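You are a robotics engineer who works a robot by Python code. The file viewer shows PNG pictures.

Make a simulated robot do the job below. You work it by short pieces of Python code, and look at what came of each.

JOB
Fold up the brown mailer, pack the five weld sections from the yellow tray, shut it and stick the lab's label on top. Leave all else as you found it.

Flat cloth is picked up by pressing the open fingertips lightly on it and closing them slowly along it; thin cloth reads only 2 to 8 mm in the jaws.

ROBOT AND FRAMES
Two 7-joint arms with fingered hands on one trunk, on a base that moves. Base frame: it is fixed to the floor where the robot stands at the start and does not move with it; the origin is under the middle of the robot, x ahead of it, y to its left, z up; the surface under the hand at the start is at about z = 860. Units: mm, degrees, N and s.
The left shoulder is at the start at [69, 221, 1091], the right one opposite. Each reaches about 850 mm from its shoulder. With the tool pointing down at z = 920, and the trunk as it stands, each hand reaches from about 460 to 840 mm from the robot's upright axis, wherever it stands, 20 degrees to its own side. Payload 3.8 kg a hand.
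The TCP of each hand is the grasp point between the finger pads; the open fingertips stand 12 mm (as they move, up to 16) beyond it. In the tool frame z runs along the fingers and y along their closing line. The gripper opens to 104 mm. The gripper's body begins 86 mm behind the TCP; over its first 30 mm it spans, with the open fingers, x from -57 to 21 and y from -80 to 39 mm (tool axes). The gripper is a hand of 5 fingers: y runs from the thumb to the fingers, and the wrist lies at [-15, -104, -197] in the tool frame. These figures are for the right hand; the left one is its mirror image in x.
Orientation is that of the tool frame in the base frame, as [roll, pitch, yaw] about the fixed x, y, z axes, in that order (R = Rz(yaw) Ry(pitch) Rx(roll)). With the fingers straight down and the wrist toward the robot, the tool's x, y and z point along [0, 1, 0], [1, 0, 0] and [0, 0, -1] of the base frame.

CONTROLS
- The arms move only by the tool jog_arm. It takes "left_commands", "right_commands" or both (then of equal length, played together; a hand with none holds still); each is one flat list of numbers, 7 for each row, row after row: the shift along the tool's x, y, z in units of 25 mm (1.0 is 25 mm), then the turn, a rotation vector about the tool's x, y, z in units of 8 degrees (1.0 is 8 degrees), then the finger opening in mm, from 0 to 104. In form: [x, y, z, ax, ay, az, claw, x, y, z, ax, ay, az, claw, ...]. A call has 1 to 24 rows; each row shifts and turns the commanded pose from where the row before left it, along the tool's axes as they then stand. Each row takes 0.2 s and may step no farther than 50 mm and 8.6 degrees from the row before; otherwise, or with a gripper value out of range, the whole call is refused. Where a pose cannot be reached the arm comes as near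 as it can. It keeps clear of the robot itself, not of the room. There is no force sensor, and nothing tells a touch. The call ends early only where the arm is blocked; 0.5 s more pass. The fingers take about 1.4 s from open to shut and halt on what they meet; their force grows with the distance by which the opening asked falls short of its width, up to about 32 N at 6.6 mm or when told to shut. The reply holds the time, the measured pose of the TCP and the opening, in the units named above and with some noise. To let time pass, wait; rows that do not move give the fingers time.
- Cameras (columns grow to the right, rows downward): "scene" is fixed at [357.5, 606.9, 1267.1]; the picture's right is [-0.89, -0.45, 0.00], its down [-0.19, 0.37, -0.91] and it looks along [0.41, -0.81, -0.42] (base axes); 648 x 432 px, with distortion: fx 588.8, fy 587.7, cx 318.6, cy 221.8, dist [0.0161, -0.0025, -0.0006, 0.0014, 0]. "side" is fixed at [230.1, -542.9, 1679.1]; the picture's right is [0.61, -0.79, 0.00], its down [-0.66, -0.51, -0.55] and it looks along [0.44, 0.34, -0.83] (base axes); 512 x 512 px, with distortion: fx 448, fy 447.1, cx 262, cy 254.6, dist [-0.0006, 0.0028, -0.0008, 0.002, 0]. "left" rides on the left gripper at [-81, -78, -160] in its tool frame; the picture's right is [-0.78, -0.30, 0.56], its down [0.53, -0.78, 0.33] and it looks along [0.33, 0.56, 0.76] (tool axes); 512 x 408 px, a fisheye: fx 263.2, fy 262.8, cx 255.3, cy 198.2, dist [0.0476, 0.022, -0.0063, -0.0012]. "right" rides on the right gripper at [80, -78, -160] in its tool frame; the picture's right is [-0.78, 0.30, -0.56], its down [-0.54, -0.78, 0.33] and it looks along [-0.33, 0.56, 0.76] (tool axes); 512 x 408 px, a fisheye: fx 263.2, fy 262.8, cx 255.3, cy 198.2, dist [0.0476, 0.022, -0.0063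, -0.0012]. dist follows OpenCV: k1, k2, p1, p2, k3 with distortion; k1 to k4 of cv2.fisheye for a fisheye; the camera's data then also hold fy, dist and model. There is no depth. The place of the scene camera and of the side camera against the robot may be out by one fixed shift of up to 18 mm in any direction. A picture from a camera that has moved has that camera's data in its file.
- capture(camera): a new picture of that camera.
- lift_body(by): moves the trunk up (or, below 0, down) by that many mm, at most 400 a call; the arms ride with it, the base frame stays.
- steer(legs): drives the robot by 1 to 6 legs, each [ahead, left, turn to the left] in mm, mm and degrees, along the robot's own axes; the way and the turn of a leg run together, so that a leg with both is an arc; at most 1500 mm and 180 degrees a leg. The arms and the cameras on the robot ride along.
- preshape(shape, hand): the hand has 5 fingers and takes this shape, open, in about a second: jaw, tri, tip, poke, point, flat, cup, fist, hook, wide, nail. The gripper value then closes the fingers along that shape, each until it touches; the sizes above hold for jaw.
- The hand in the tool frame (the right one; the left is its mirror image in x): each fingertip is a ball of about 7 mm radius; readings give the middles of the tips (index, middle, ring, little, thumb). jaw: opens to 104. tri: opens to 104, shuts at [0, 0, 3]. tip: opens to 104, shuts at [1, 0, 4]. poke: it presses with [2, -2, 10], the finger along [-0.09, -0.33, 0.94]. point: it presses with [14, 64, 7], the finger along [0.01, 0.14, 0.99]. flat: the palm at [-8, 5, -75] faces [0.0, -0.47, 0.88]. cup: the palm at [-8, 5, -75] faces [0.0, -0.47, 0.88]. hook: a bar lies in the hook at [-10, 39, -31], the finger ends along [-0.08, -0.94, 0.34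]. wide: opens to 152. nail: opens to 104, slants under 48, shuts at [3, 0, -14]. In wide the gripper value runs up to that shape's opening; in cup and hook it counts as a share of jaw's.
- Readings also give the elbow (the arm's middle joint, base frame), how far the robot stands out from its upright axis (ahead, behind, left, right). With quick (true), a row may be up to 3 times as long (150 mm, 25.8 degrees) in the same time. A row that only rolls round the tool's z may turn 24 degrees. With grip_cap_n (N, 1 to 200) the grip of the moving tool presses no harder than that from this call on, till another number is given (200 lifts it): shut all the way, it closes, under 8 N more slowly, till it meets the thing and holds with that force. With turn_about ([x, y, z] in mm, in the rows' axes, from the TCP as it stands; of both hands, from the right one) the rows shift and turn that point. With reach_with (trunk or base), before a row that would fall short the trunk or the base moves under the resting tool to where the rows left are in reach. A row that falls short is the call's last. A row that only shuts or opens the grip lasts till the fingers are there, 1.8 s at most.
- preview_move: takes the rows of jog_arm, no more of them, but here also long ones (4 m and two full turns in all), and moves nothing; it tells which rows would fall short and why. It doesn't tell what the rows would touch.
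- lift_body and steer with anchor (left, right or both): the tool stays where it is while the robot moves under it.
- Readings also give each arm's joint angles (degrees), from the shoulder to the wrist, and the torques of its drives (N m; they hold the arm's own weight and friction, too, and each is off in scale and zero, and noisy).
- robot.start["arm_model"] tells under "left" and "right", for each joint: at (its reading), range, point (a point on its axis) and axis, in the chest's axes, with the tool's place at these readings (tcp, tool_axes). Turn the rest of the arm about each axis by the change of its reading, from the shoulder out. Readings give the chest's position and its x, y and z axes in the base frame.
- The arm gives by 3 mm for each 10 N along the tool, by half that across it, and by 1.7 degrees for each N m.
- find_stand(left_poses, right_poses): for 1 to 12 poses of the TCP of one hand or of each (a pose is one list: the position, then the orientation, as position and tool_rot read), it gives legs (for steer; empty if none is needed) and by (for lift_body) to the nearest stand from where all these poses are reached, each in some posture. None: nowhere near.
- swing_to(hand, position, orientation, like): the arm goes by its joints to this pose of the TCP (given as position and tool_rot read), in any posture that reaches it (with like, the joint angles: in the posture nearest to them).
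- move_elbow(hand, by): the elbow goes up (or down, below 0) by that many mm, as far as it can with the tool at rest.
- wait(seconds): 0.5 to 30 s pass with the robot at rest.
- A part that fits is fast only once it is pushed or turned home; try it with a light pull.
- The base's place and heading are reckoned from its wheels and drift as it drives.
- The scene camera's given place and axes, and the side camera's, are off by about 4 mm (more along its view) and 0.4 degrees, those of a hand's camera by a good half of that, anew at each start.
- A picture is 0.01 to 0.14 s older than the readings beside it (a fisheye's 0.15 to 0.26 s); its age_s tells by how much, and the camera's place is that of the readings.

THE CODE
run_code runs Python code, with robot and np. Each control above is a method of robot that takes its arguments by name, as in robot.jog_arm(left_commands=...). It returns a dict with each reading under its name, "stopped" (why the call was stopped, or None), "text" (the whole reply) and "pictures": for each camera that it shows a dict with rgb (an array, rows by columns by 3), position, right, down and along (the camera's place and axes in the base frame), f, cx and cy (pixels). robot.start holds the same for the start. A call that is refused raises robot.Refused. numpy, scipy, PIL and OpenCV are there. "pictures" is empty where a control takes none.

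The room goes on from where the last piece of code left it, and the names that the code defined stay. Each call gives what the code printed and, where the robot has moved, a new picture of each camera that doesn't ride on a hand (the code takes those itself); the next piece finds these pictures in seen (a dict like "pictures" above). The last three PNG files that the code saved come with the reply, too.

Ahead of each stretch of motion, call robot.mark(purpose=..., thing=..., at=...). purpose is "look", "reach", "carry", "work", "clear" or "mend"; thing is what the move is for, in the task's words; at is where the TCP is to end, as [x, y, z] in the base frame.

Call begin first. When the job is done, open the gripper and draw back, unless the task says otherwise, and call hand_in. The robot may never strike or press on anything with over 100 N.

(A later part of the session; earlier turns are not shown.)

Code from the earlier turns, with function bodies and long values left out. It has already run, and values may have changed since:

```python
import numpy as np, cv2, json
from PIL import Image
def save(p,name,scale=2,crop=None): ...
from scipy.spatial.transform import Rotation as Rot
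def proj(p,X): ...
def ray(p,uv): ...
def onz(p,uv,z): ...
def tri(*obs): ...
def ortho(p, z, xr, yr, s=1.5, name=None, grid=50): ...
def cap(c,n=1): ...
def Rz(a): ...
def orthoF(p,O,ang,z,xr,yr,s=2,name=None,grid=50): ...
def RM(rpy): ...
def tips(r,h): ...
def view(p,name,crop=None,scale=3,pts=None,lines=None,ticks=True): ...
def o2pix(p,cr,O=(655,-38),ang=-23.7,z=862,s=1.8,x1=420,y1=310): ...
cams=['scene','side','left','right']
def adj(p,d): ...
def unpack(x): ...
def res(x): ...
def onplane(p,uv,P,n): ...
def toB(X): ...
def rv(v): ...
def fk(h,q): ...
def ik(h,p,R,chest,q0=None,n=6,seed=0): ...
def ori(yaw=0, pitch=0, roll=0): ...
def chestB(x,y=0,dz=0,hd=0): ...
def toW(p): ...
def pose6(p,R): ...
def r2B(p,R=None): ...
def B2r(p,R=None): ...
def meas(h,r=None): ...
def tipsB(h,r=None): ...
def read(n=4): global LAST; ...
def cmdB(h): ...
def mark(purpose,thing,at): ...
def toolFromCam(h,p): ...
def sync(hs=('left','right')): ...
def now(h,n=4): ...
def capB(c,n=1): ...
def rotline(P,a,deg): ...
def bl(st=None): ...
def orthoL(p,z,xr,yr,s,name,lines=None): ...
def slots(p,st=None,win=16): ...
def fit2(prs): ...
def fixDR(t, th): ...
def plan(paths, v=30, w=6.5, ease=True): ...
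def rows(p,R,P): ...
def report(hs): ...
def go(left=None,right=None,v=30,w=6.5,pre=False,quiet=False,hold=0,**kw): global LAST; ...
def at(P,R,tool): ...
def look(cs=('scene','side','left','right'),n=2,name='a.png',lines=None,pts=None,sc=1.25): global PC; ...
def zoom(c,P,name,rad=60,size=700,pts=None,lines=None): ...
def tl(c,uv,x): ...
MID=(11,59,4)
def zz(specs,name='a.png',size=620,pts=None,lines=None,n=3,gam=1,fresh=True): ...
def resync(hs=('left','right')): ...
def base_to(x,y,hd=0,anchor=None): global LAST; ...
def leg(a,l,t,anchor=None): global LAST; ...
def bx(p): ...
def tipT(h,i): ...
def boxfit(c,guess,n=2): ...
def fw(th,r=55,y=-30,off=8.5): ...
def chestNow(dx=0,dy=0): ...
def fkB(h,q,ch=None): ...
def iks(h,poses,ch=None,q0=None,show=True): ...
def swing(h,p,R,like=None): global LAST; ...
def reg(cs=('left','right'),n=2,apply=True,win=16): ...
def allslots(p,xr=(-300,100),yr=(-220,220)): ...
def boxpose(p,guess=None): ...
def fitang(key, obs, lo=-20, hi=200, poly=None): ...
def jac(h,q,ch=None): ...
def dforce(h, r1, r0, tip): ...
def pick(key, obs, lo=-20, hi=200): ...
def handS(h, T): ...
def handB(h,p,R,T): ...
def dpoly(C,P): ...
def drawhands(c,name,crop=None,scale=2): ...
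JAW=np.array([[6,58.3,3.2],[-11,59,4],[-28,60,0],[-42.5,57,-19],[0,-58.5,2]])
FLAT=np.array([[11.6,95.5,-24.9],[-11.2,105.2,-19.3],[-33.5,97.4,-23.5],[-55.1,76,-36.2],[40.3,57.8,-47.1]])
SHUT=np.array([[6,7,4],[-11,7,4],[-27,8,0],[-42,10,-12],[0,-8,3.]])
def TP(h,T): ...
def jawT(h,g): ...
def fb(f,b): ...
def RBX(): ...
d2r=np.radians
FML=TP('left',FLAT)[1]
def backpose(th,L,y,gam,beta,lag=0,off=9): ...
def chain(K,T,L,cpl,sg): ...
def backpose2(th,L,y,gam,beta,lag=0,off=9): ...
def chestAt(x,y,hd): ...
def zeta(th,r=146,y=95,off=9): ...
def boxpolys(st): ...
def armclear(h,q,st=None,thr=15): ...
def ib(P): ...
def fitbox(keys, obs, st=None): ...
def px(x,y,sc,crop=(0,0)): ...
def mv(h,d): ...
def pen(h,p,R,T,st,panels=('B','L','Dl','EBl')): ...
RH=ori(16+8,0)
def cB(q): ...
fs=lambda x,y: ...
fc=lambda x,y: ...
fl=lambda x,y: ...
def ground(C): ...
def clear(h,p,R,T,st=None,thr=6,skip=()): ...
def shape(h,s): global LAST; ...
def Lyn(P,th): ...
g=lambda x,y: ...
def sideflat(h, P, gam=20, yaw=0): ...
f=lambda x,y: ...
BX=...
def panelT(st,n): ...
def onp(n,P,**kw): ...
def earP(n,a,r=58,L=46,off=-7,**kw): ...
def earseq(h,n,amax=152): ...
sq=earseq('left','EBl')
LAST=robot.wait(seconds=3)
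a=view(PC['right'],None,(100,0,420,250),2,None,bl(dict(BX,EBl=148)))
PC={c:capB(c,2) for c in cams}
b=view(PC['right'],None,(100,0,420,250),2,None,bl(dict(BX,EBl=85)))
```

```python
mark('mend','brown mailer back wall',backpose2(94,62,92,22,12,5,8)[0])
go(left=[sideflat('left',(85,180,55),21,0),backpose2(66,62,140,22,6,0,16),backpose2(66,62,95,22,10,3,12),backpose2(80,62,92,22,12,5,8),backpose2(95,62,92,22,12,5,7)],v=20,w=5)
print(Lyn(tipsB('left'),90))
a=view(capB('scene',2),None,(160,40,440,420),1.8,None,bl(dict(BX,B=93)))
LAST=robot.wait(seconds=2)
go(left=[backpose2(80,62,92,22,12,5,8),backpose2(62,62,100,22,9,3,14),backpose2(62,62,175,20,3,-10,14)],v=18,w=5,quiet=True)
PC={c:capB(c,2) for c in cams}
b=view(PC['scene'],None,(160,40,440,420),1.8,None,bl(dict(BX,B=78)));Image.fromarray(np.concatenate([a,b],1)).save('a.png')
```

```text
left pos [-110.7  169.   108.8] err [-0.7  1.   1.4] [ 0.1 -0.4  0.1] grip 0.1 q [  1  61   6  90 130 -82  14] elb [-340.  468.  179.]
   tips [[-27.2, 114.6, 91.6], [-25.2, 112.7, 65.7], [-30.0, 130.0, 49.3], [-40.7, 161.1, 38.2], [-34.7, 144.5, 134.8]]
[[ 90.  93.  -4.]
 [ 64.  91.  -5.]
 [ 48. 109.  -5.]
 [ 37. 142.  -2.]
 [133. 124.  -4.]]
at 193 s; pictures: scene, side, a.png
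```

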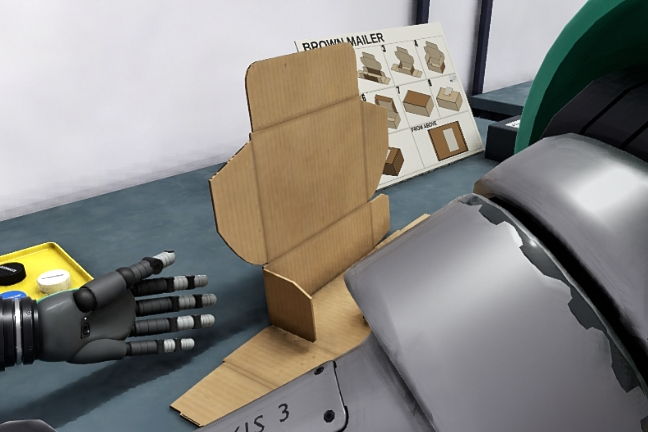

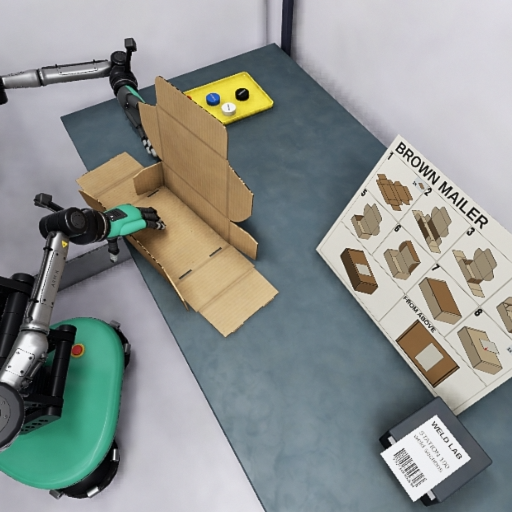

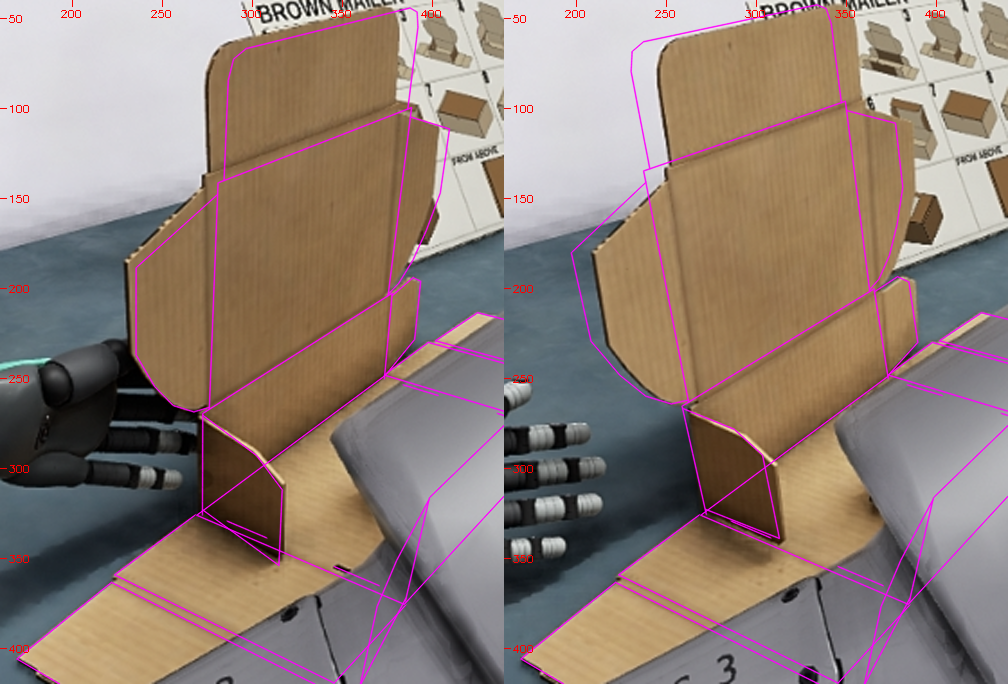

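```python
BX.update(B=82,L=1,EBl=78)
sq=earseq('left','EFl',156)
mark('reach','brown mailer front left ear',sq[0][1][0])
go(left=[sideflat('left',(60,195,50)),sideflat('left',(-75,215,48)),sideflat('left',(-118,205,45)),sq[0][1]],right=[(at(bx((-18,30,14)),RH,JAW[1]),RH),(at(bx((-15,8,14)),RH,JAW[1]),RH),(at(bx((-15,8,-8)),RH,JAW[1]),RH),None],v=26,quiet=True)
mark('work','brown mailer front left ear',sq[-1][1][0])
go(left=[x[1] for x in sq[1:]],v=16,w=5)
LAST=robot.wait(seconds=2)
a=view(capB('right',2),None,(60,20,380,270),2,None,bl(dict(BX,EFl=148,F=75)))
mark('clear','brown mailer front left ear',sq[3][1][0])
go(left=[x[1] for x in sq[-2:3:-1]]+[sideflat('left',(-25,185,60))],v=20,quiet=True)
PC={c:capB(c,2) for c in cams};BX.update(EFl=80,F=75)
b=view(PC['right'],None,(60,20,380,270),2,None,bl());Image.fromarray(np.concatenate([a,b],1)).save('a.png');print(boxpose(PC['side']))
```

```text
left pos [-231.9  123.3   87.5] err [-0.8  1.7  0.5] [-0.  -0.2 -0.1] grip 0.1 q [-17  41  20 115 114 -84  17] elb [-432.  446.  117.]
   tips [[-155.4, 59.5, 77.0], [-151.8, 57.7, 53.4], [-158.4, 73.6, 36.6], [-158.6, 105.3, 22.4], [-160.7, 92.7, 119.7]]
(3, array([-77.6,   4.9]), np.float64(14.68), np.float64(0.3))
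at 205 s; pictures: scene, side, a.png
```

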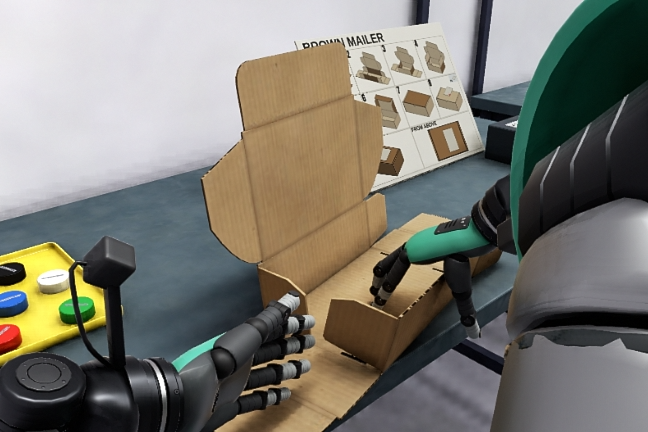

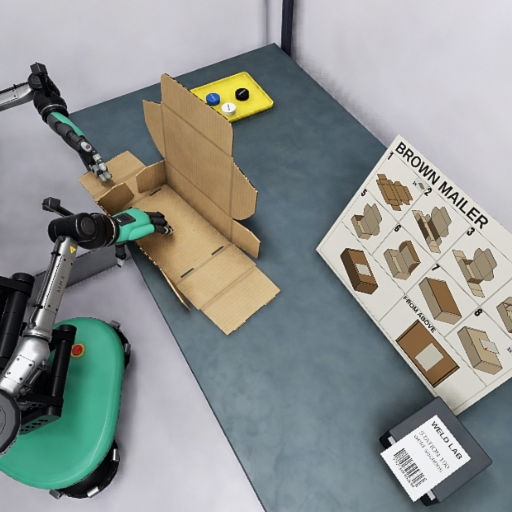

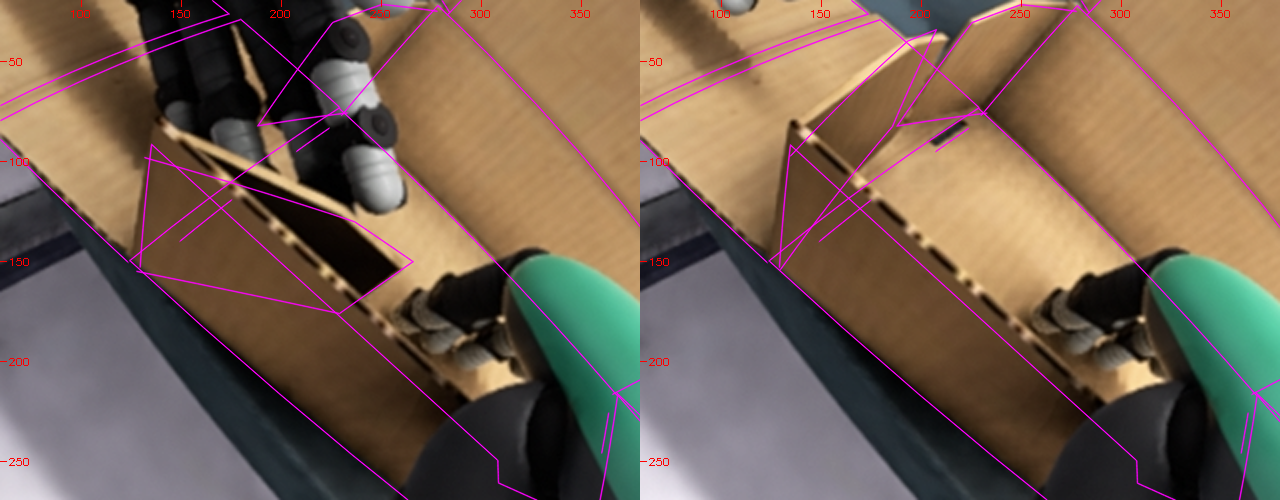

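```python
from scipy.optimize import minimize
BX.update(x=-77.6,y=4.9,yaw=14.7,F=80,EFl=85)
def jawT(h,g):
    T=SHUT+(JAW-SHUT)*g/104;T[:,2]+=3*np.sin(np.pi*g/104)*np.array([1,1,1,1,0]);return TP(h,T)
def side2d(th,S_,I_):
    a=d2r(th);A=np.array([123,1.5]);Bp=A+77*np.array([np.cos(a),np.sin(a)]);a+=d2r(S_);Cc=Bp+6.5*np.array([np.cos(a),np.sin(a)]);a+=d2r(I_);return A,Bp,Cc,Cc+77.5*np.array([np.cos(a),np.sin(a)])
def contacts(th,ph,rt=60,rf=55):
    A,Bp,Cc,D=side2d(th,ph/2,ph/2);e=(Bp-A)/77;t=A+e*rt+9.5*np.array([e[1],-e[0]]);e=(D-Cc)/77.5;return t,Cc+e*rf+8.5*np.array([e[1],-e[0]])
def sidepose(h,fin,pitch,g,x=0,yawoff=0):
    # fin: (u,z) of the middle fingertip
    s=1 if h=='left' else -1;R=RBX()@ori(-s*(90-yawoff),pitch);return at(bx((x,s*fin[0],fin[1])),R,jawT(h,g)[1]),R,g
def frompair(h,t,f,x=0,yawoff=0):
    d=f-t;g=max(0,(np.linalg.norm(d)-15)*104/102.5);return sidepose(h,f,np.degrees(np.arctan2(d[1],-d[0])),g,x,yawoff)
def simside(h,poses,th0=48,n=6,show=True):
    s=1 if h=='left' else -1;x=np.array([th0,0,0.]);out=[]
    for k in range(len(poses)):
        for f in (np.linspace(0,1,n+1)[1:] if k else [1]):
            a,b=poses[max(k-1,0)],poses[k];p=a[0]+(b[0]-a[0])*f;R=a[1]@rv(Rot.from_matrix(a[1].T@b[1]).as_rotvec()*f);g=a[2]+(b[2]-a[2])*f
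            N,C,r=handB(h,p,R,jawT(h,g));C=ib(C);m=abs(C[:,0])<76;U=np.c_[s*C[m,1],C[m,2]];rr=r[m]+1.5;Nn=np.array(N)[m]
            def pens(x):
                P=side2d(*x);o=[]
                for i in range(3):
                    e=P[i+1]-P[i];L=np.linalg.norm(e);e=e/L;t=np.clip((U-P[i])@e,0,L);o.append((rr-np.linalg.norm(U-P[i]-t[:,None]*e,axis=1),t))
                return o
            def E(x): return (.5*9*(x[0]-th0)**2+.5*4.2*(x[1]**2+x[2]**2)+200*max(0,x[0]-91)**2)*np.pi/180+sum(.5*6*max(0,v.max())**2 for v,t in pens(x))
            x=minimize(E,x,method='Nelder-Mead',options=dict(initial_simplex=x+np.r_[np.zeros((1,3)),np.eye(3)*1.5],xatol=.05,fatol=.01)).x
        o=pens(x);txt=' '.join('%s:%s@%.0f %.1fN'%('OSI'[i],Nn[np.argmax(v)],t[np.argmax(v)],6*v.max()) for i,(v,t) in enumerate(o) if v.max()>0)
        if show: print(k,'th %.0f phi %.0f'%(x[0],x[1]+x[2]),txt,'| low %.0f'%(C[:,2]-r).min(),N[np.argmin(C[:,2]-r)],'g %.0f'%g)
        out.append(x.copy())
    return out
def rollseq(h,x=0):
    o=[sidepose(h,contacts(40,0,rf=52)[1]+[6,-6],45,66,x),sidepose(h,contacts(60,20,rf=52)[1],48,66,x),sidepose(h,contacts(70,50,rf=52)[1],50,66,x)]
    for th,ph,rt,rf in((72,80,62,52),(82,92,62,54),(92,105,60,56),(92,125,56,56),(92,145,52,54),(92,162,48,52),(92,175,44,48)): o.append(frompair(h,*contacts(th,ph,rt,rf),x))
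    return o
sq=rollseq('right');simside('right',sq);print([round(np.degrees(np.arcsin(R[2,1]))) for p,R,g in sq])
```

```text
0 th 48 phi 0  | low 15 thumb3 g 66
1 th 59 phi 23 I:middle2@72 0.7N | low 59 thumb3 g 66
2 th 71 phi 49 I:middle3@52 1.9N | low 63 thumb3 g 66
3 th 72 phi 79 I:middle3@52 3.1N | low 53 thumb3 g 59
4 th 80 phi 93 O:thumb3@66 1.5N I:middle3@56 3.3N | low 58 thumb3 g 59
5 th 91 phi 105 O:thumb3@65 3.6N I:middle3@58 3.7N | low 58 thumb3 g 58
6 th 91 phi 124 O:thumb3@61 6.0N I:middle3@57 4.5N | low 47 middle3 g 52
7 th 91 phi 144 O:thumb3@56 9.7N I:middle3@55 5.4N | low 33 middle3 g 41
8 th 91 phi 161 O:thumb3@51 11.0N S:thumb2@0 2.2N I:middle3@53 6.4N | low 25 middle3 g 29
9 th 92 phi 173 O:thumb2@77 7.4N S:thumb2@0 7.4N I:index3@48 7.5N | low 24 middle3 g 17
[45, 48, 50, 49, 29, 10, -3, -15, -25, -28]
at 205 s; pictures: none, as the robot has not moved
```

```python
def rollseq(h,x=0,yo=0):
    o=[sidepose(h,contacts(40,0,rf=52)[1]+[6,-6],45,66,x,yo),sidepose(h,contacts(60,20,rf=52)[1],48,66,x,yo),sidepose(h,contacts(70,50,rf=52)[1],50,66,x,yo)]
    for k,(th,ph,rt,rf) in enumerate(((72,80,62,52),(82,92,62,54),(92,105,60,56),(92,125,54,55),(92,145,46,52),(92,162,41,48),(92,175,39,44))): o.append(frompair(h,*contacts(th,ph,rt,rf),x,yo*max(0,1-k/3)))
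    return o
def liftseq(h):
    s=1 if h=='left' else -1;o=[]
    for th,x,yw,pt,r,off in((0,-95,15,17,64,-17),(0,-60,15,17,64,-17),(14,-56,20,17,64,-7),(35,-45,45,17,64,-7),(60,-35,65,15,63,-7),(92,-30,75,12,62,-7)):
        R=RBX()@ori(-s*yw,pt);o.append((at(bx(onp('O'+h[0],(x,s*(123+r),off),**{'O'+h[0]:th})),R,TP(h,FLAT)[1]),R))
    return o
def holdpose(h,x=-12,y=55,z=10,yaw=0):
    s=1 if h=='left' else -1;R=RBX()@ori(-s*yaw,0);return at(bx((x,s*y,z)),R,TP(h,JAW)[1]),R
BX0=dict(BX);BX.update(x=-140,y=0,yaw=2.3)
sq=rollseq('right');simside('right',sq)
def scan(stn,sets):
    ch=chestAt(*stn);txt=str(stn)
    for nm,h,PS in sets:
        o=iks(h,PS,ch,[40,40,-40,100,70,-70,20],False);txt+='\n   %s e%d q4 %d..%d q6 %d elbz %d'%(nm,max(e for e,q in o),min(q[3] for e,q in o),max(q[3] for e,q in o),min(q[5] for e,q in o),min(fkB(h,q,ch)[2][3][2] for e,q in o))
    print(txt)
sets=[('EBr','right',[x[1] for x in earseq('right','EBr')[::2]]),('EFr','right',[x[1] for x in earseq('right','EFr')[::2]]),('liftR','right',liftseq('right')),('rollR','right',rollseq('right')[::2]+rollseq('right')[-1:]),('holdL','left',[holdpose('left')])]
for stn in((-680,0,0),(-660,-60,10),(-650,-100,20),(-640,-150,30)): scan(stn,sets)
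BX=BX0
```

```text
0 th 48 phi 0  | low 15 thumb3 g 66
1 th 59 phi 23 I:middle2@72 0.7N | low 59 thumb3 g 66
2 th 71 phi 49 I:middle3@52 1.9N | low 63 thumb3 g 66
3 th 72 phi 79 I:middle3@52 3.1N | low 53 thumb3 g 59
4 th 80 phi 93 O:thumb3@66 1.5N I:middle3@56 3.3N | low 58 thumb3 g 59
5 th 91 phi 105 O:thumb3@65 3.6N I:middle3@58 3.7N | low 58 thumb3 g 58
6 th 91 phi 124 O:thumb3@59 5.5N I:middle3@56 4.5N | low 48 middle3 g 51
7 th 91 phi 144 O:thumb3@50 8.4N I:middle3@53 5.6N | low 34 middle3 g 38
8 th 90 phi 160 O:thumb3@45 11.8N I:index3@49 6.7N | low 28 middle3 g 25
9 th 89 phi 171 O:thumb3@42 14.5N I:index3@46 7.8N | low 28 middle3 g 14
(-680, 0, 0)
   EBr e59 q4 10..65 q6 -110 elbz 199
   EFr e0 q4 53..82 q6 -112 elbz 163
   liftR e0 q4 93..135 q6 -74 elbz 146
   rollR e0 q4 21..79 q6 -108 elbz 155
   holdL e0 q4 115..115 q6 -92 elbz 139
(-660, -60, 10)
   EBr e10 q4 10..86 q6 -109 elbz 175
   EFr e0 q4 78..101 q6 -105 elbz 129
   liftR e2 q4 110..141 q6 -57 elbz 260
   rollR e0 q4 66..94 q6 -88 elbz 150
   holdL e0 q4 116..116 q6 -87 elbz 138
(-650, -100, 20)
   EBr e0 q4 48..99 q6 -102 elbz 150
   EFr e0 q4 91..112 q6 -97 elbz 122
   liftR e22 q4 121..141 q6 -75 elbz 248
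   rollR e0 q4 82..105 q6 -81 elbz 181
   holdL e0 q4 113..113 q6 -83 elbz 133
(-640, -150, 30)
   EBr e0 q4 68..109 q6 -90 elbz 158
   EFr e0 q4 102..122 q6 -83 elbz 152
   liftR e35 q4 131..141 q6 -94 elbz 206
   rollR e0 q4 96..113 q6 -87 elbz 96
   holdL e0 q4 107..107 q6 -77 elbz 141
at 205 s; pictures: none, as the robot has not moved
```

```python
RP=RBX()@ori(0,0);pP=bx((-82,-2,50))
mark('carry','brown mailer',(-222,-5,50))
go(left=[sideflat('left',(-50,230,130))],right=[(mv('right',(0,0,30)),),(pP,RP,60)],quiet=True)
go(right=[(None,None,0)],quiet=True);print(LAST['right_grip_width'])
PC={c:capB(c,2) for c in('side',)};bp=boxpose(PC['side']);print(bp)
if bp: BX.update(x=bp[1][0],y=bp[1][1],yaw=bp[2])
def carry(h,tgt,dz=0):
    p,R=cmdB(h);M=Rz(tgt[2]-BX['yaw']);return (M@(p-[BX['x'],BX['y'],0])+[tgt[0],tgt[1],dz],M@R)
go(right=[carry('right',(-138,0,2.3))],v=14,w=3)
PC={c:capB(c,2) for c in cams};BX.update(x=-138,y=0,yaw=2.3)
for c in PC: print(c,boxpose(PC[c]))
```

```text
11.4
(3, array([-74.9,   5.4]), np.float64(13.97), np.float64(0.1))
right pos [-222.1   -5.9   49.5] err [ 0.4  0.4 -0.5] [ 0.2 -0.2  0.4] grip 8.7 q [ 68  20 -82 121  32 -87  66] elb [-451. -329.  191.]
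   tips [[-211.8, -1.4, 46.7], [-211.0, -17.3, 47.5], [-211.5, -33.3, 49.7], [-211.5, -47.9, 62.1], [-223.9, -4.1, 50.3]]
scene None
side (3, array([-137.6,   -7.4]), np.float64(-3.2), np.float64(0.3))
left None
right None
at 212 s; pictures: scene, side
```

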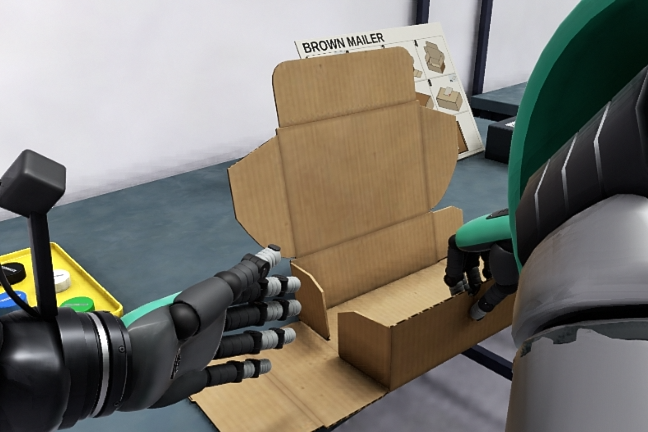

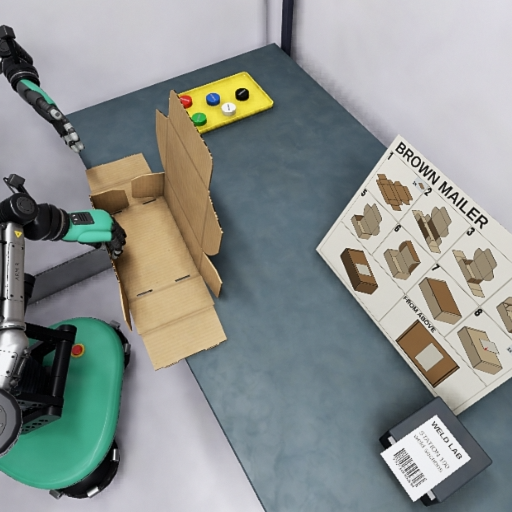

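```python
BX.update(x=-137.6,y=-7.4,yaw=-3.2)
go(right=[carry('right',(-138,-5,2.0))],v=14,w=3,quiet=True)
mark('clear','brown mailer',(-235,-40,150))
p,R=cmdB('right')
go(right=[(p,R,50),(p+[0,0,60],R,70),(p+[-15,-35,105],R,104)],quiet=True)
shape('left','jaw');shape('right','flat')
PC={c:capB(c,2) for c in cams}
for c in PC: print(c,boxpose(PC[c]))
bp=boxpose(PC['side']);BX.update(x=bp[1][0],y=bp[1][1],yaw=bp[2])
view(PC['side'],'a.png',(60,70,280,390),2.6,None,bl())
def liftseq(h):
    s=1 if h=='left' else -1;o=[]
    for th,x,yw,pt,r,off in((0,-98,38,17,62,-19),(0,-62,38,17,62,-19),(14,-58,40,17,62,-7),(35,-45,52,17,63,-7),(60,-35,65,15,63,-7),(92,-30,75,12,62,-7)):
        R=RBX()@ori(-s*yw,pt);o.append((at(bx(onp('O'+h[0],(x,s*(123+r),off),**{'O'+h[0]:th})),R,TP(h,FLAT)[1]),R))
    return o
sets=[('EBr','right',[x[1] for x in earseq('right','EBr')[::2]]),('EFr','right',[x[1] for x in earseq('right','EFr')[::2]]),('liftR','right',liftseq('right')),('rollR','right',rollseq('right')[::2]+rollseq('right')[-1:]),('holdL','left',[holdpose('left')])]
for stn in((-660,-100,20),(-675,-130,25)): scan(stn,sets)
```

```text
scene None
side (2, array([-137.5,   -9.1]), np.float64(-2.13), np.float64(0.0))
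left None
right None
(-660, -100, 20)
   EBr e0 q4 57..102 q6 -97 elbz 147
   EFr e0 q4 95..117 q6 -92 elbz 126
   liftR e3 q4 125..141 q6 -42 elbz 322
   rollR e0 q4 88..107 q6 -81 elbz 176
   holdL e0 q4 110..110 q6 -81 elbz 131
(-675, -130, 25)
   EBr e0 q4 59..103 q6 -94 elbz 146
   EFr e0 q4 96..119 q6 -88 elbz 131
   liftR e6 q4 126..141 q6 -47 elbz 310
   rollR e0 q4 91..108 q6 -82 elbz 137
   holdL e0 q4 102..102 q6 -74 elbz 155
at 217 s; pictures: scene, side, a.png
```

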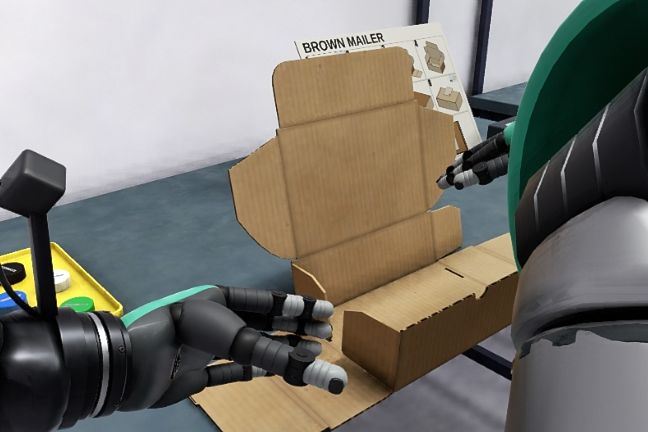

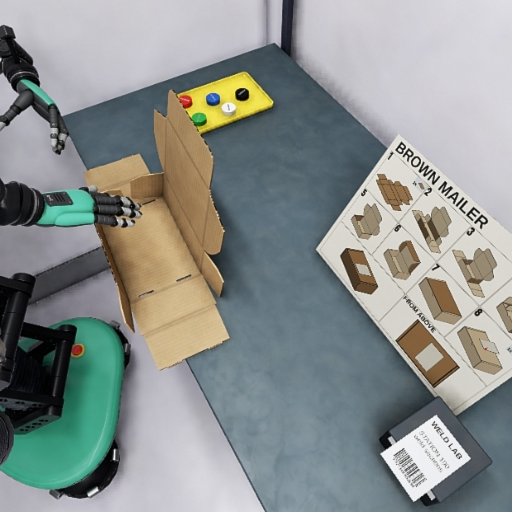

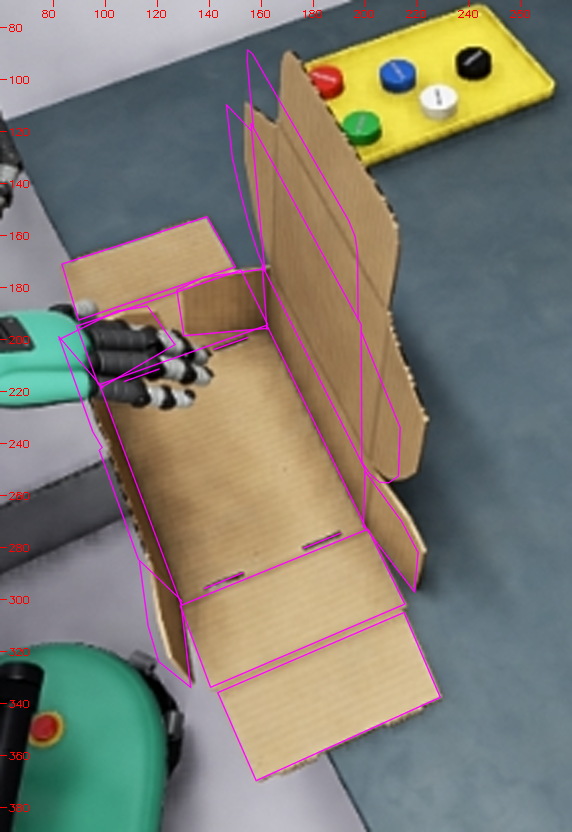

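```python
BX.update(B=76,L=1,F=85)
ph,Rh=holdpose('left',-12,45,10)
mark('reach','brown mailer',ph)
base_to(-685,-105,20);resync()
report(['left','right'])
pathL=[(ph+[-30,30,135],Rh,104),(ph+[0,0,70],Rh,104),(ph+[0,0,20],Rh,104)]
sq=earseq('right','EFr',156)
pathR=[sideflat('right',(-135,-190,120),20,-10),sideflat('right',(-125,-180,60)),None]
go(left=pathL,right=pathR,pre=True)
for h,pa,T in(('left',pathL,TP('left',JAW)),('right',pathR,FLAT)):
    print([x for x in [clear(h,p,R,T,None,8) for p,R,g in plan({h:pa})[h]] if x])
PC={c:capB(c,2) for c in cams}
for c in PC: print(c,boxpose(PC[c]))
```

```text
base None [-688.1 -106.     0. ] 18.7
resync diff right [-2.5 -1.5 -0. ]
left pos [-590.6  259.3  165.9] err [1.1 0.  0.4] [0.1 0.2 0. ] grip 101.7 q [-42  28  61 125 128 -95  21] elb [-932.  213.  145.]
   tips [[-532.2, 261.8, 154.6], [-536.5, 264.4, 138.0], [-542.7, 269.7, 124.4], [-550.0, 291.9, 113.2], [-647.9, 250.4, 183.2]]
right pos [-351.5   65.9  155.8] err [0.9 1.2 0. ] [ 0.2  0.  -0. ] grip 0.0 q [ 76  26 -68 129  51 -92  57] elb [-296. -317.  239.]
   tips [[-303.3, 145.9, 176.8], [-278.2, 142.9, 175.8], [-265.7, 122.4, 179.8], [-261.1, 92.7, 192.3], [-349.2, 136.5, 202.9]]
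19 rows; every row is in reach
left fingertips at the last pose, as now bent (base frame): [[538.0, 56.0, 890.0], [546.0, 71.0, 889.0], [551.0, 86.0, 893.0], [556.0, 102.0, 912.0], [432.0, 111.0, 891.0]]
right fingertips at the last pose, as now bent (base frame): [[343.0, -87.0, 945.0], [351.0, -87.0, 921.0], [342.0, -101.0, 904.0], [327.0, -127.0, 891.0], [329.0, -115.0, 988.0]]
[]
[]
scene None
side (3, array([-137.7,   -9.1]), np.float64(-2.0), np.float64(0.5))
left None
right None
at 220 s; pictures: scene, side
```

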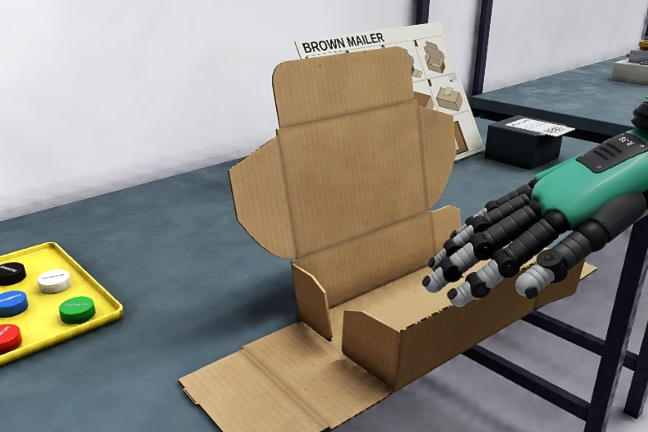

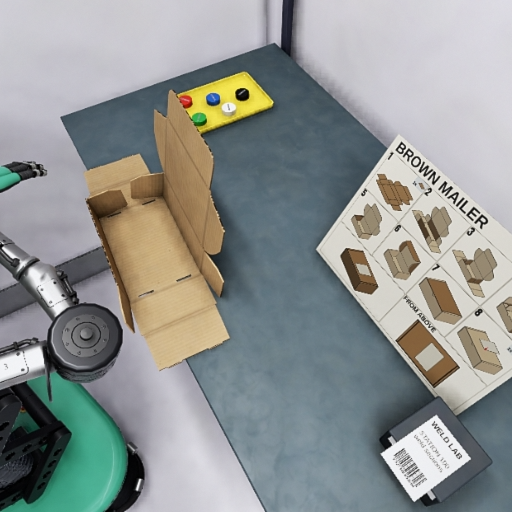

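```python
go(left=pathL[:1],right=pathR[:1],quiet=True);resync()
PC={c:capB(c,2) for c in cams}
for c in PC: print(c,boxpose(PC[c]))
report(['left','right'])
Image.fromarray(np.concatenate([view(PC[c],None,None,1.4,None,bl()) for c in('left','right')],1)).save('a.png')
```

```text
scene None
side (2, array([-137.9,   -9.2]), np.float64(-2.1), np.float64(0.0))
left (2, array([-139.8,  -24.6]), np.float64(-3.43), np.float64(0.3))
right (2, array([-140.3,  -20.4]), np.float64(-3.6), np.float64(0.3))
left pos [-235.9   56.2  146.8] err [0.9 0.2 0.4] [-0.  -0.   0.1] grip 101.7 q [-57 147  67 116  71 -56  70] elb [-537.  326.  428.]
   tips [[-177.1, 47.8, 143.5], [-175.7, 65.0, 142.9], [-176.6, 80.7, 145.5], [-177.2, 97.3, 165.3], [-296.4, 57.6, 145.1]]
right pos [-349.2 -267.9  155. ] err [0.5 0.  0.8] [-0.1  0.  -0.1] grip 0.0 q [ 50 102 -68 113 164 -76 -17] elb [-494. -582.  351.]
   tips [[-285.8, -196.9, 144.6], [-278.3, -191.6, 119.5], [-278.8, -209.3, 102.6], [-277.0, -239.4, 90.2], [-282.1, -227.7, 188.3]]
at 224 s; pictures: scene, side, a.png
```

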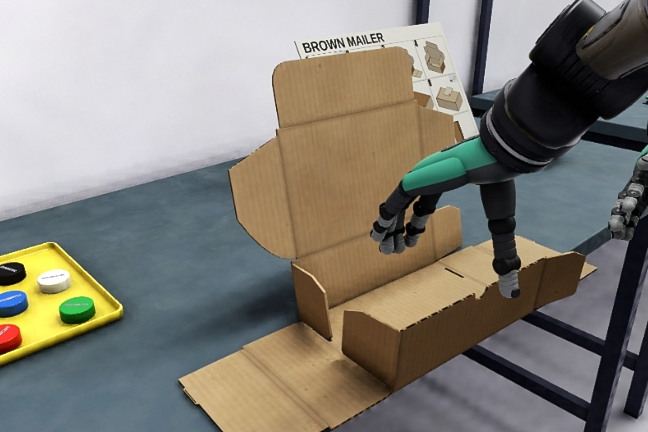

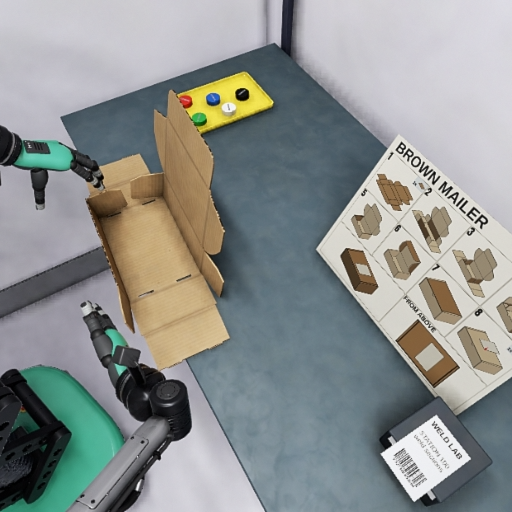

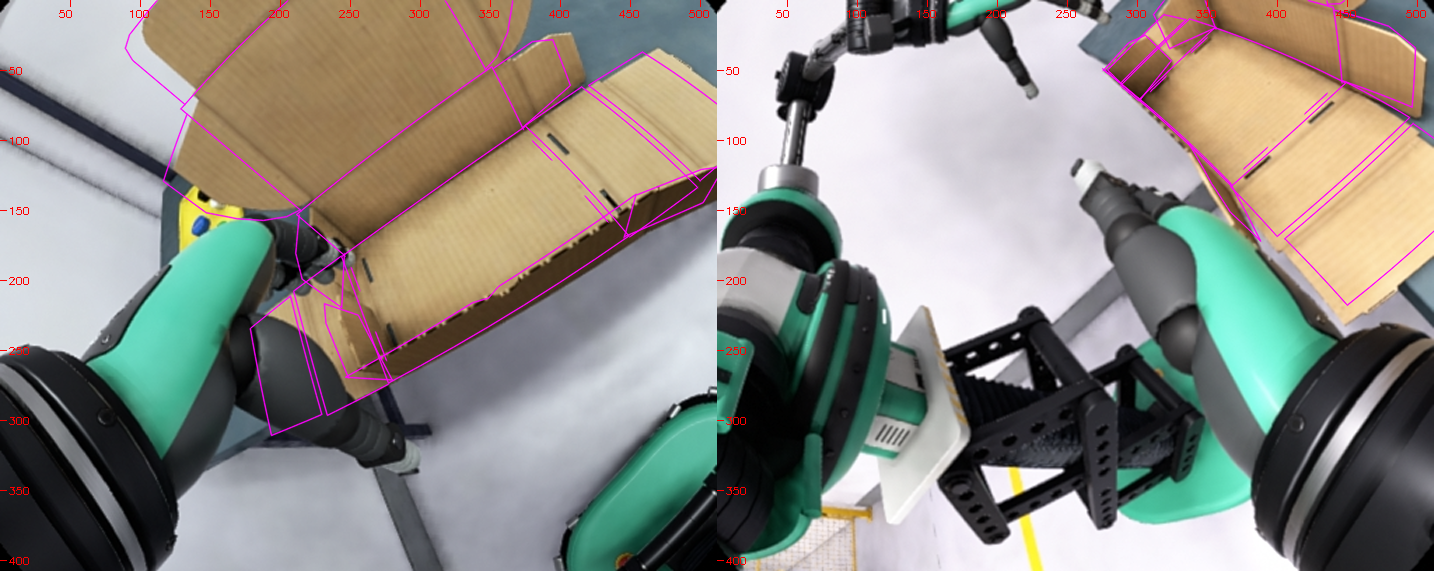

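```python
BX.update(x=-137.7,y=-9.1,yaw=-2.05)
fixDR(np.array([-140,-22.5]),-3.5)
for c in('left','right'): print(c,boxpose(capB(c,2)))
ph,Rh=holdpose('left',-14,35,10)
go(left=[(ph+[0,0,70],Rh,104),(ph+[0,0,-18],Rh,104)],pre=True)
sqF=earseq('right','EFr',156);sqB=earseq('right','EBr',156)
go(right=[sideflat('right',(-125,-180,60))]+[x[1] for x in sqF],pre=True)
go(right=[sideflat('right',(-60,-220,60)),sideflat('right',(115,-215,48))]+[x[1] for x in sqB],pre=True)
for a,(p,R) in sqF[-3:]:
    N2,C2,r2=handB('left',ph,Rh,TP('left',JAW));print(a,(dpoly(C2,boxpolys(dict(BX,EFr=a))['EFr'])-r2).min())
print(clear('left',ph,Rh,TP('left',JAW),None,10))
Image.new('RGB',(8,8)).save('a.png')
```

```text
left (2, array([-137.3,  -11.2]), np.float64(-1.96), np.float64(0.3))
right (2, array([-138.1,   -7. ]), np.float64(-2.14), np.float64(0.3))
7 rows; left hand would fall short: row 2, 3, 4, 5, 6 (row 2: joint 1, 2 at its end (1 is at the shoulder); short by 25.0 mm and 0.0 degrees; another posture of the arm reaches the last pose; with reach_with the robot looks for a place from which the rows are in reach)
left fingertips at the last pose, as now bent (base frame): [[526.0, 39.0, 855.0], [534.0, 54.0, 854.0], [540.0, 68.0, 858.0], [545.0, 84.0, 877.0], [421.0, 95.0, 856.0]]
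10 rows; right hand would fall short: row 6 (row 6: joint 5 at its end (1 is at the shoulder); short by 15.0 mm and 0.0 degrees; another posture of the arm reaches the last pose; with reach_with the robot looks for a place from which the rows are in reach)
right fingertips at the last pose, as now bent (base frame): [[448.0, -29.0, 935.0], [456.0, -27.0, 910.0], [450.0, -43.0, 894.0], [442.0, -72.0, 881.0], [442.0, -59.0, 979.0]]
18 rows; right hand would fall short: row 5, 6, 7, 8, 9, 10 (row 5: joint 5 at its end (1 is at the shoulder); short by 18.0 mm and 0.0 degrees; another posture of the arm reaches the last pose; with reach_with the robot looks for a place from which the rows are in reach)
right fingertips at the last pose, as now bent (base frame): [[548.0, -73.0, 939.0], [556.0, -75.0, 914.0], [542.0, -86.0, 898.0], [520.0, -108.0, 884.0], [527.0, -96.0, 982.0]]
125 79.40783996098239
140 64.64538281379365
156 56.27903823411998
middle3/base:0 index3/base:1 middle3/table:3 index3/table:4 thumb1/F:4 ring3/base:4 ring3/table:7
at 224 s; pictures: scene, side, a.png
```

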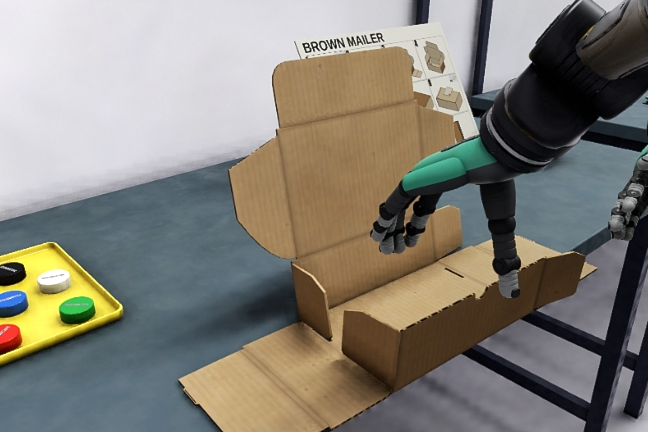

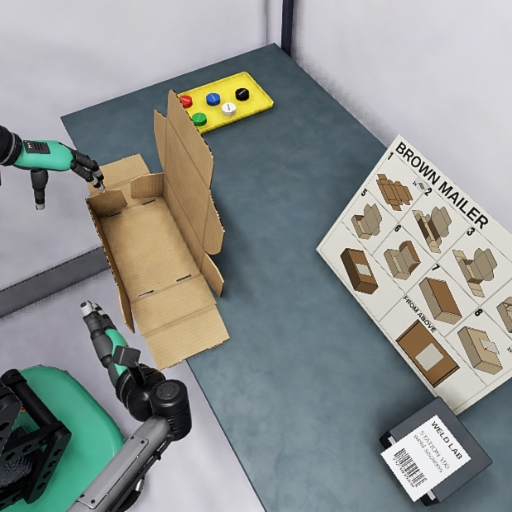

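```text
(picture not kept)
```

```python
def swingcheck(h,p,R,q0,T):
    e,qb=ik(h,p,R,chestNow(),q0,n=1);qa=np.array(LAST[h+'_joint angles']);bad=set();Ps=[]
    for f in np.linspace(0,1,17):
        q=qa+(qb-qa)*f;a,A,pts=fkB(h,q);Ps.append(a);s=clear(h,a,A,T,None,25)+' '+armclear(h,q,None,25)
        if s.strip(): bad.add('%.2f:%s'%(f,s[:70]))
    Ps=np.array(Ps);print(round(e,1),qb.round(),'box',Ps.min(0).round(),Ps.max(0).round(),sorted(bad));return qb
for d in([-30,30,135],[-60,60,170],[-110,60,190]):
    for q0 in([60,20,-50,110,50,-85,40],[90,25,-75,110,60,-75,40]):
        swingcheck('left',ph+d,Rh,q0,TP('left',JAW))
mark('mend','brown mailer front right ear',cmdB('right')[0])
LAST=robot.move_elbow(hand='right',by=-170);report(['right'])
```

```text
0.0 [ 67.  26. -57. 116.  43. -94.  48.] box [-387.   47.   78.] [-228.  480.  214.] []
0.0 [ 86.  33. -76. 116.  55. -82.  58.] box [-368.   47.  107.] [-228.  467.  220.] []
0.0 [ 69.  33. -52. 123.  50. -97.  48.] box [-385.   67.  120.] [-230.  457.  220.] []
0.0 [ 91.  41. -74. 123.  62. -83.  57.] box [-368.   67.  149.] [-230.  446.  228.] []
0.0 [  71.   38.  -50.  132.   56. -101.   53.] box [-388.   67.  148.] [-234.  424.  219.] []
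0.0 [ 94.  47. -72. 132.  67. -85.  62.] box [-372.   67.  149.] [-233.  416.  232.] []
right pos [-339.6 -259.3  154.5] err [1.5 0.5 0.3] [-0.2  0.  -0. ] grip 0.0 q [ 144  112 -146  112  142  -86    4] elb [-513. -574.  233.]
   tips [[-278.2, -186.6, 144.0], [-270.8, -181.2, 118.9], [-270.9, -198.9, 102.0], [-268.2, -229.0, 89.6], [-273.6, -217.2, 187.7]]
at 227 s; pictures: scene, side
```

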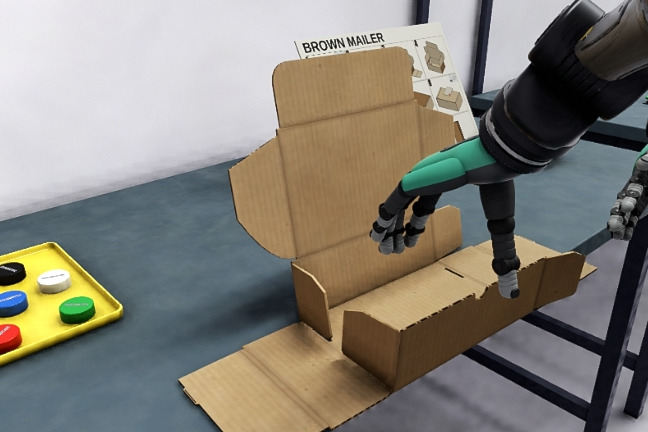

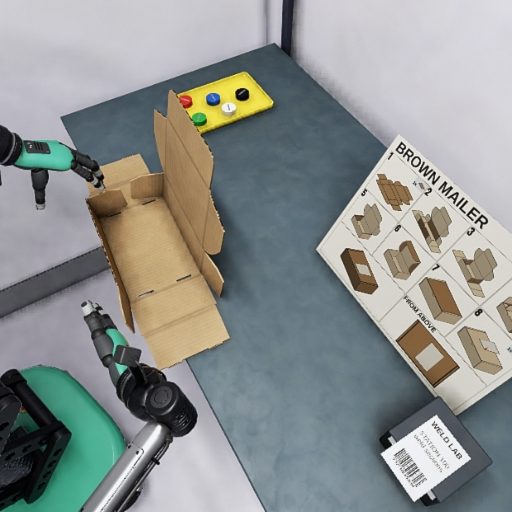

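```python
pr,Rr_=sideflat('right',(-130,-190,100),20,-5)
qb=swingcheck('right',pr,Rr_,[0,50,0,112,115,-90,15],FLAT)
mark('mend','brown mailer front right ear',pr)
swing('right',pr,Rr_,qb)
pl=ph+[-30,30,150];qb=swingcheck('left',pl,Rh,[70,26,-57,116,43,-94,48],TP('left',JAW))
mark('mend','brown mailer',pl)
swing('left',pl,Rh,qb);resync()
go(left=[(ph+[0,0,70],Rh,104),(ph+[0,0,-18],Rh,104)],pre=True)
go(right=[sideflat('right',(-125,-180,60))]+[x[1] for x in sqF],pre=True)
go(right=[sideflat('right',(-60,-220,60)),sideflat('right',(115,-215,48))]+[x[1] for x in sqB],pre=True)
```

```text
0.0 [-20.  41.  34. 116. 123. -99.  18.] box [-359. -283.  135.] [-329. -173.  173.] []
swing None
right pos [-349.7 -262.7  135.6] err [-0.1 -0.   0.3] [ 0.1 -0.  -0.3] grip 0.0 q [-28  49  34 116 128 -92  13] elb [-564. -545.  158.]
   tips [[-280.3, -197.5, 125.1], [-272.4, -193.0, 100.0], [-274.5, -210.6, 83.1], [-275.2, -240.8, 70.7], [-279.3, -228.5, 168.8]]
0.0 [ 70.  26. -57. 116.  45. -95.  48.] box [-386.   47.   87.] [-228.  480.  215.] []
swing None
left pos [-238.3   47.3  164.2] err [ 1.5 -0.2  0.2] [-0.1  0.2 -0.1] grip 101.7 q [ 70  26 -57 116  46 -95  48] elb [-518.  306.  214.]
   tips [[-179.5, 38.9, 160.9], [-178.1, 56.2, 160.3], [-179.0, 71.8, 162.9], [-179.6, 88.5, 182.7], [-298.8, 48.6, 162.5]]
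7 rows; every row is in reach
left fingertips at the last pose, as now bent (base frame): [[525.0, 37.0, 854.0], [533.0, 52.0, 853.0], [539.0, 67.0, 857.0], [544.0, 83.0, 876.0], [420.0, 94.0, 854.0]]
10 rows; every row is in reach
right fingertips at the last pose, as now bent (base frame): [[447.0, -27.0, 935.0], [455.0, -25.0, 910.0], [449.0, -41.0, 894.0], [441.0, -70.0, 880.0], [441.0, -57.0, 978.0]]
18 rows; every row is in reach
right fingertips at the last pose, as now bent (base frame): [[547.0, -71.0, 938.0], [555.0, -74.0, 913.0], [542.0, -85.0, 897.0], [520.0, -106.0, 884.0], [526.0, -95.0, 981.0]]
at 237 s; pictures: scene, side
```

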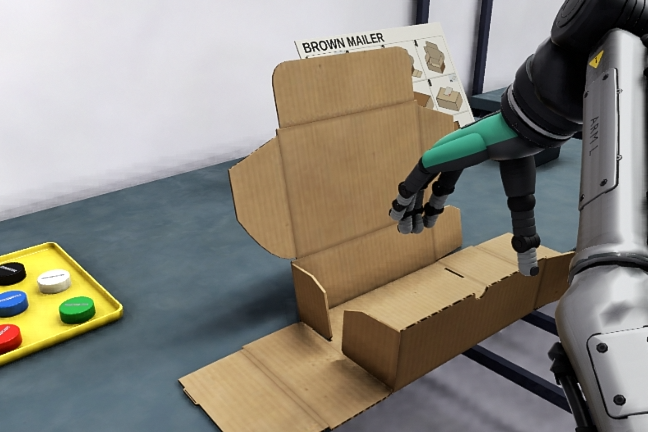

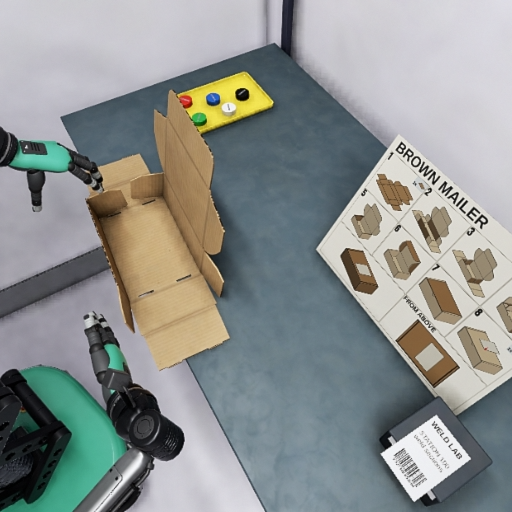

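```python
def holdpose(h,x=-12,y=55,z=10,yaw=0,pitch=-4):
    s=1 if h=='left' else -1;R=RBX()@ori(-s*yaw,pitch);return at(bx((x,s*y,z)),R,TP(h,JAW)[1]),R
ph,Rh=holdpose('left',-17,30,10)
mark('reach','brown mailer front right ear',sqF[0][1][0])
go(left=[(ph+[0,0,70],Rh,104),(ph+[0,0,8],Rh,104)],right=[sideflat('right',(-125,-180,60)),sqF[0][1]],quiet=True);r0=LAST
go(left=[(ph+[0,0,-17],Rh)],v=12);print(dforce('left',LAST,r0,MID))
bp=boxpose(capB('side',2));print(bp,boxpose(capB('left',2)))
if bp: BX.update(x=bp[1][0],y=bp[1][1],yaw=bp[2])
BX['F']=82;sqF=earseq('right','EFr',156)
mark('work','brown mailer front right ear',sqF[-1][1][0])
go(right=[x[1] for x in sqF[1:]],v=16,w=5)
LAST=robot.wait(seconds=1.5)
a=view(capB('left',2),None,(220,0,512,260),2,None,bl(dict(BX,EFr=148,F=78)))
mark('clear','brown mailer front right ear',sqF[3][1][0])
go(right=[x[1] for x in sqF[-2:3:-1]]+[sideflat('right',(-15,-185,52))],v=20,quiet=True)
PC={c:capB(c,2) for c in cams};BX.update(EFr=85,F=80)
b=view(PC['left'],None,(220,0,512,260),2,None,bl());Image.fromarray(np.concatenate([a,b],1)).save('a.png');print(boxpose(PC['side']),boxpose(PC['left']))
```

```text
left pos [-210.5   12.4   14.9] err [ 2.1 -0.2 13.8] [ 0.3 -3.3 -0.1] grip 99.9 q [ 60  21 -70 103  30 -78  50] elb [-528.  274.  160.]
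   tips [[-151.7, 4.1, 11.0], [-152.3, 21.2, 11.1], [-151.1, 37.0, 13.4], [-151.6, 53.5, 33.3], [-271.0, 13.8, 13.7]]
[  2.8  -0.8 -20.3]
(3, array([-137.6,   -9.2]), np.float64(-1.97), np.float64(0.5)) None
right pos [-255.9 -157.1   86.2] err [-0.   0.1 -0.6] [ 0.  -0.1  0.2] grip 0.0 q [ 21  46 -12  89 119 -94  10] elb [-417. -462.  127.]
   tips [[-199.4, -79.8, 76.1], [-193.4, -75.7, 51.6], [-191.3, -92.3, 33.8], [-186.6, -122.1, 21.4], [-193.0, -110.6, 119.5]]
(2, array([-137.6,   -9.3]), np.float64(-2.01), np.float64(0.1)) (2, array([-136.8,   -8.6]), np.float64(-1.7), np.float64(0.3))
at 247 s; pictures: scene, side, a.png
```

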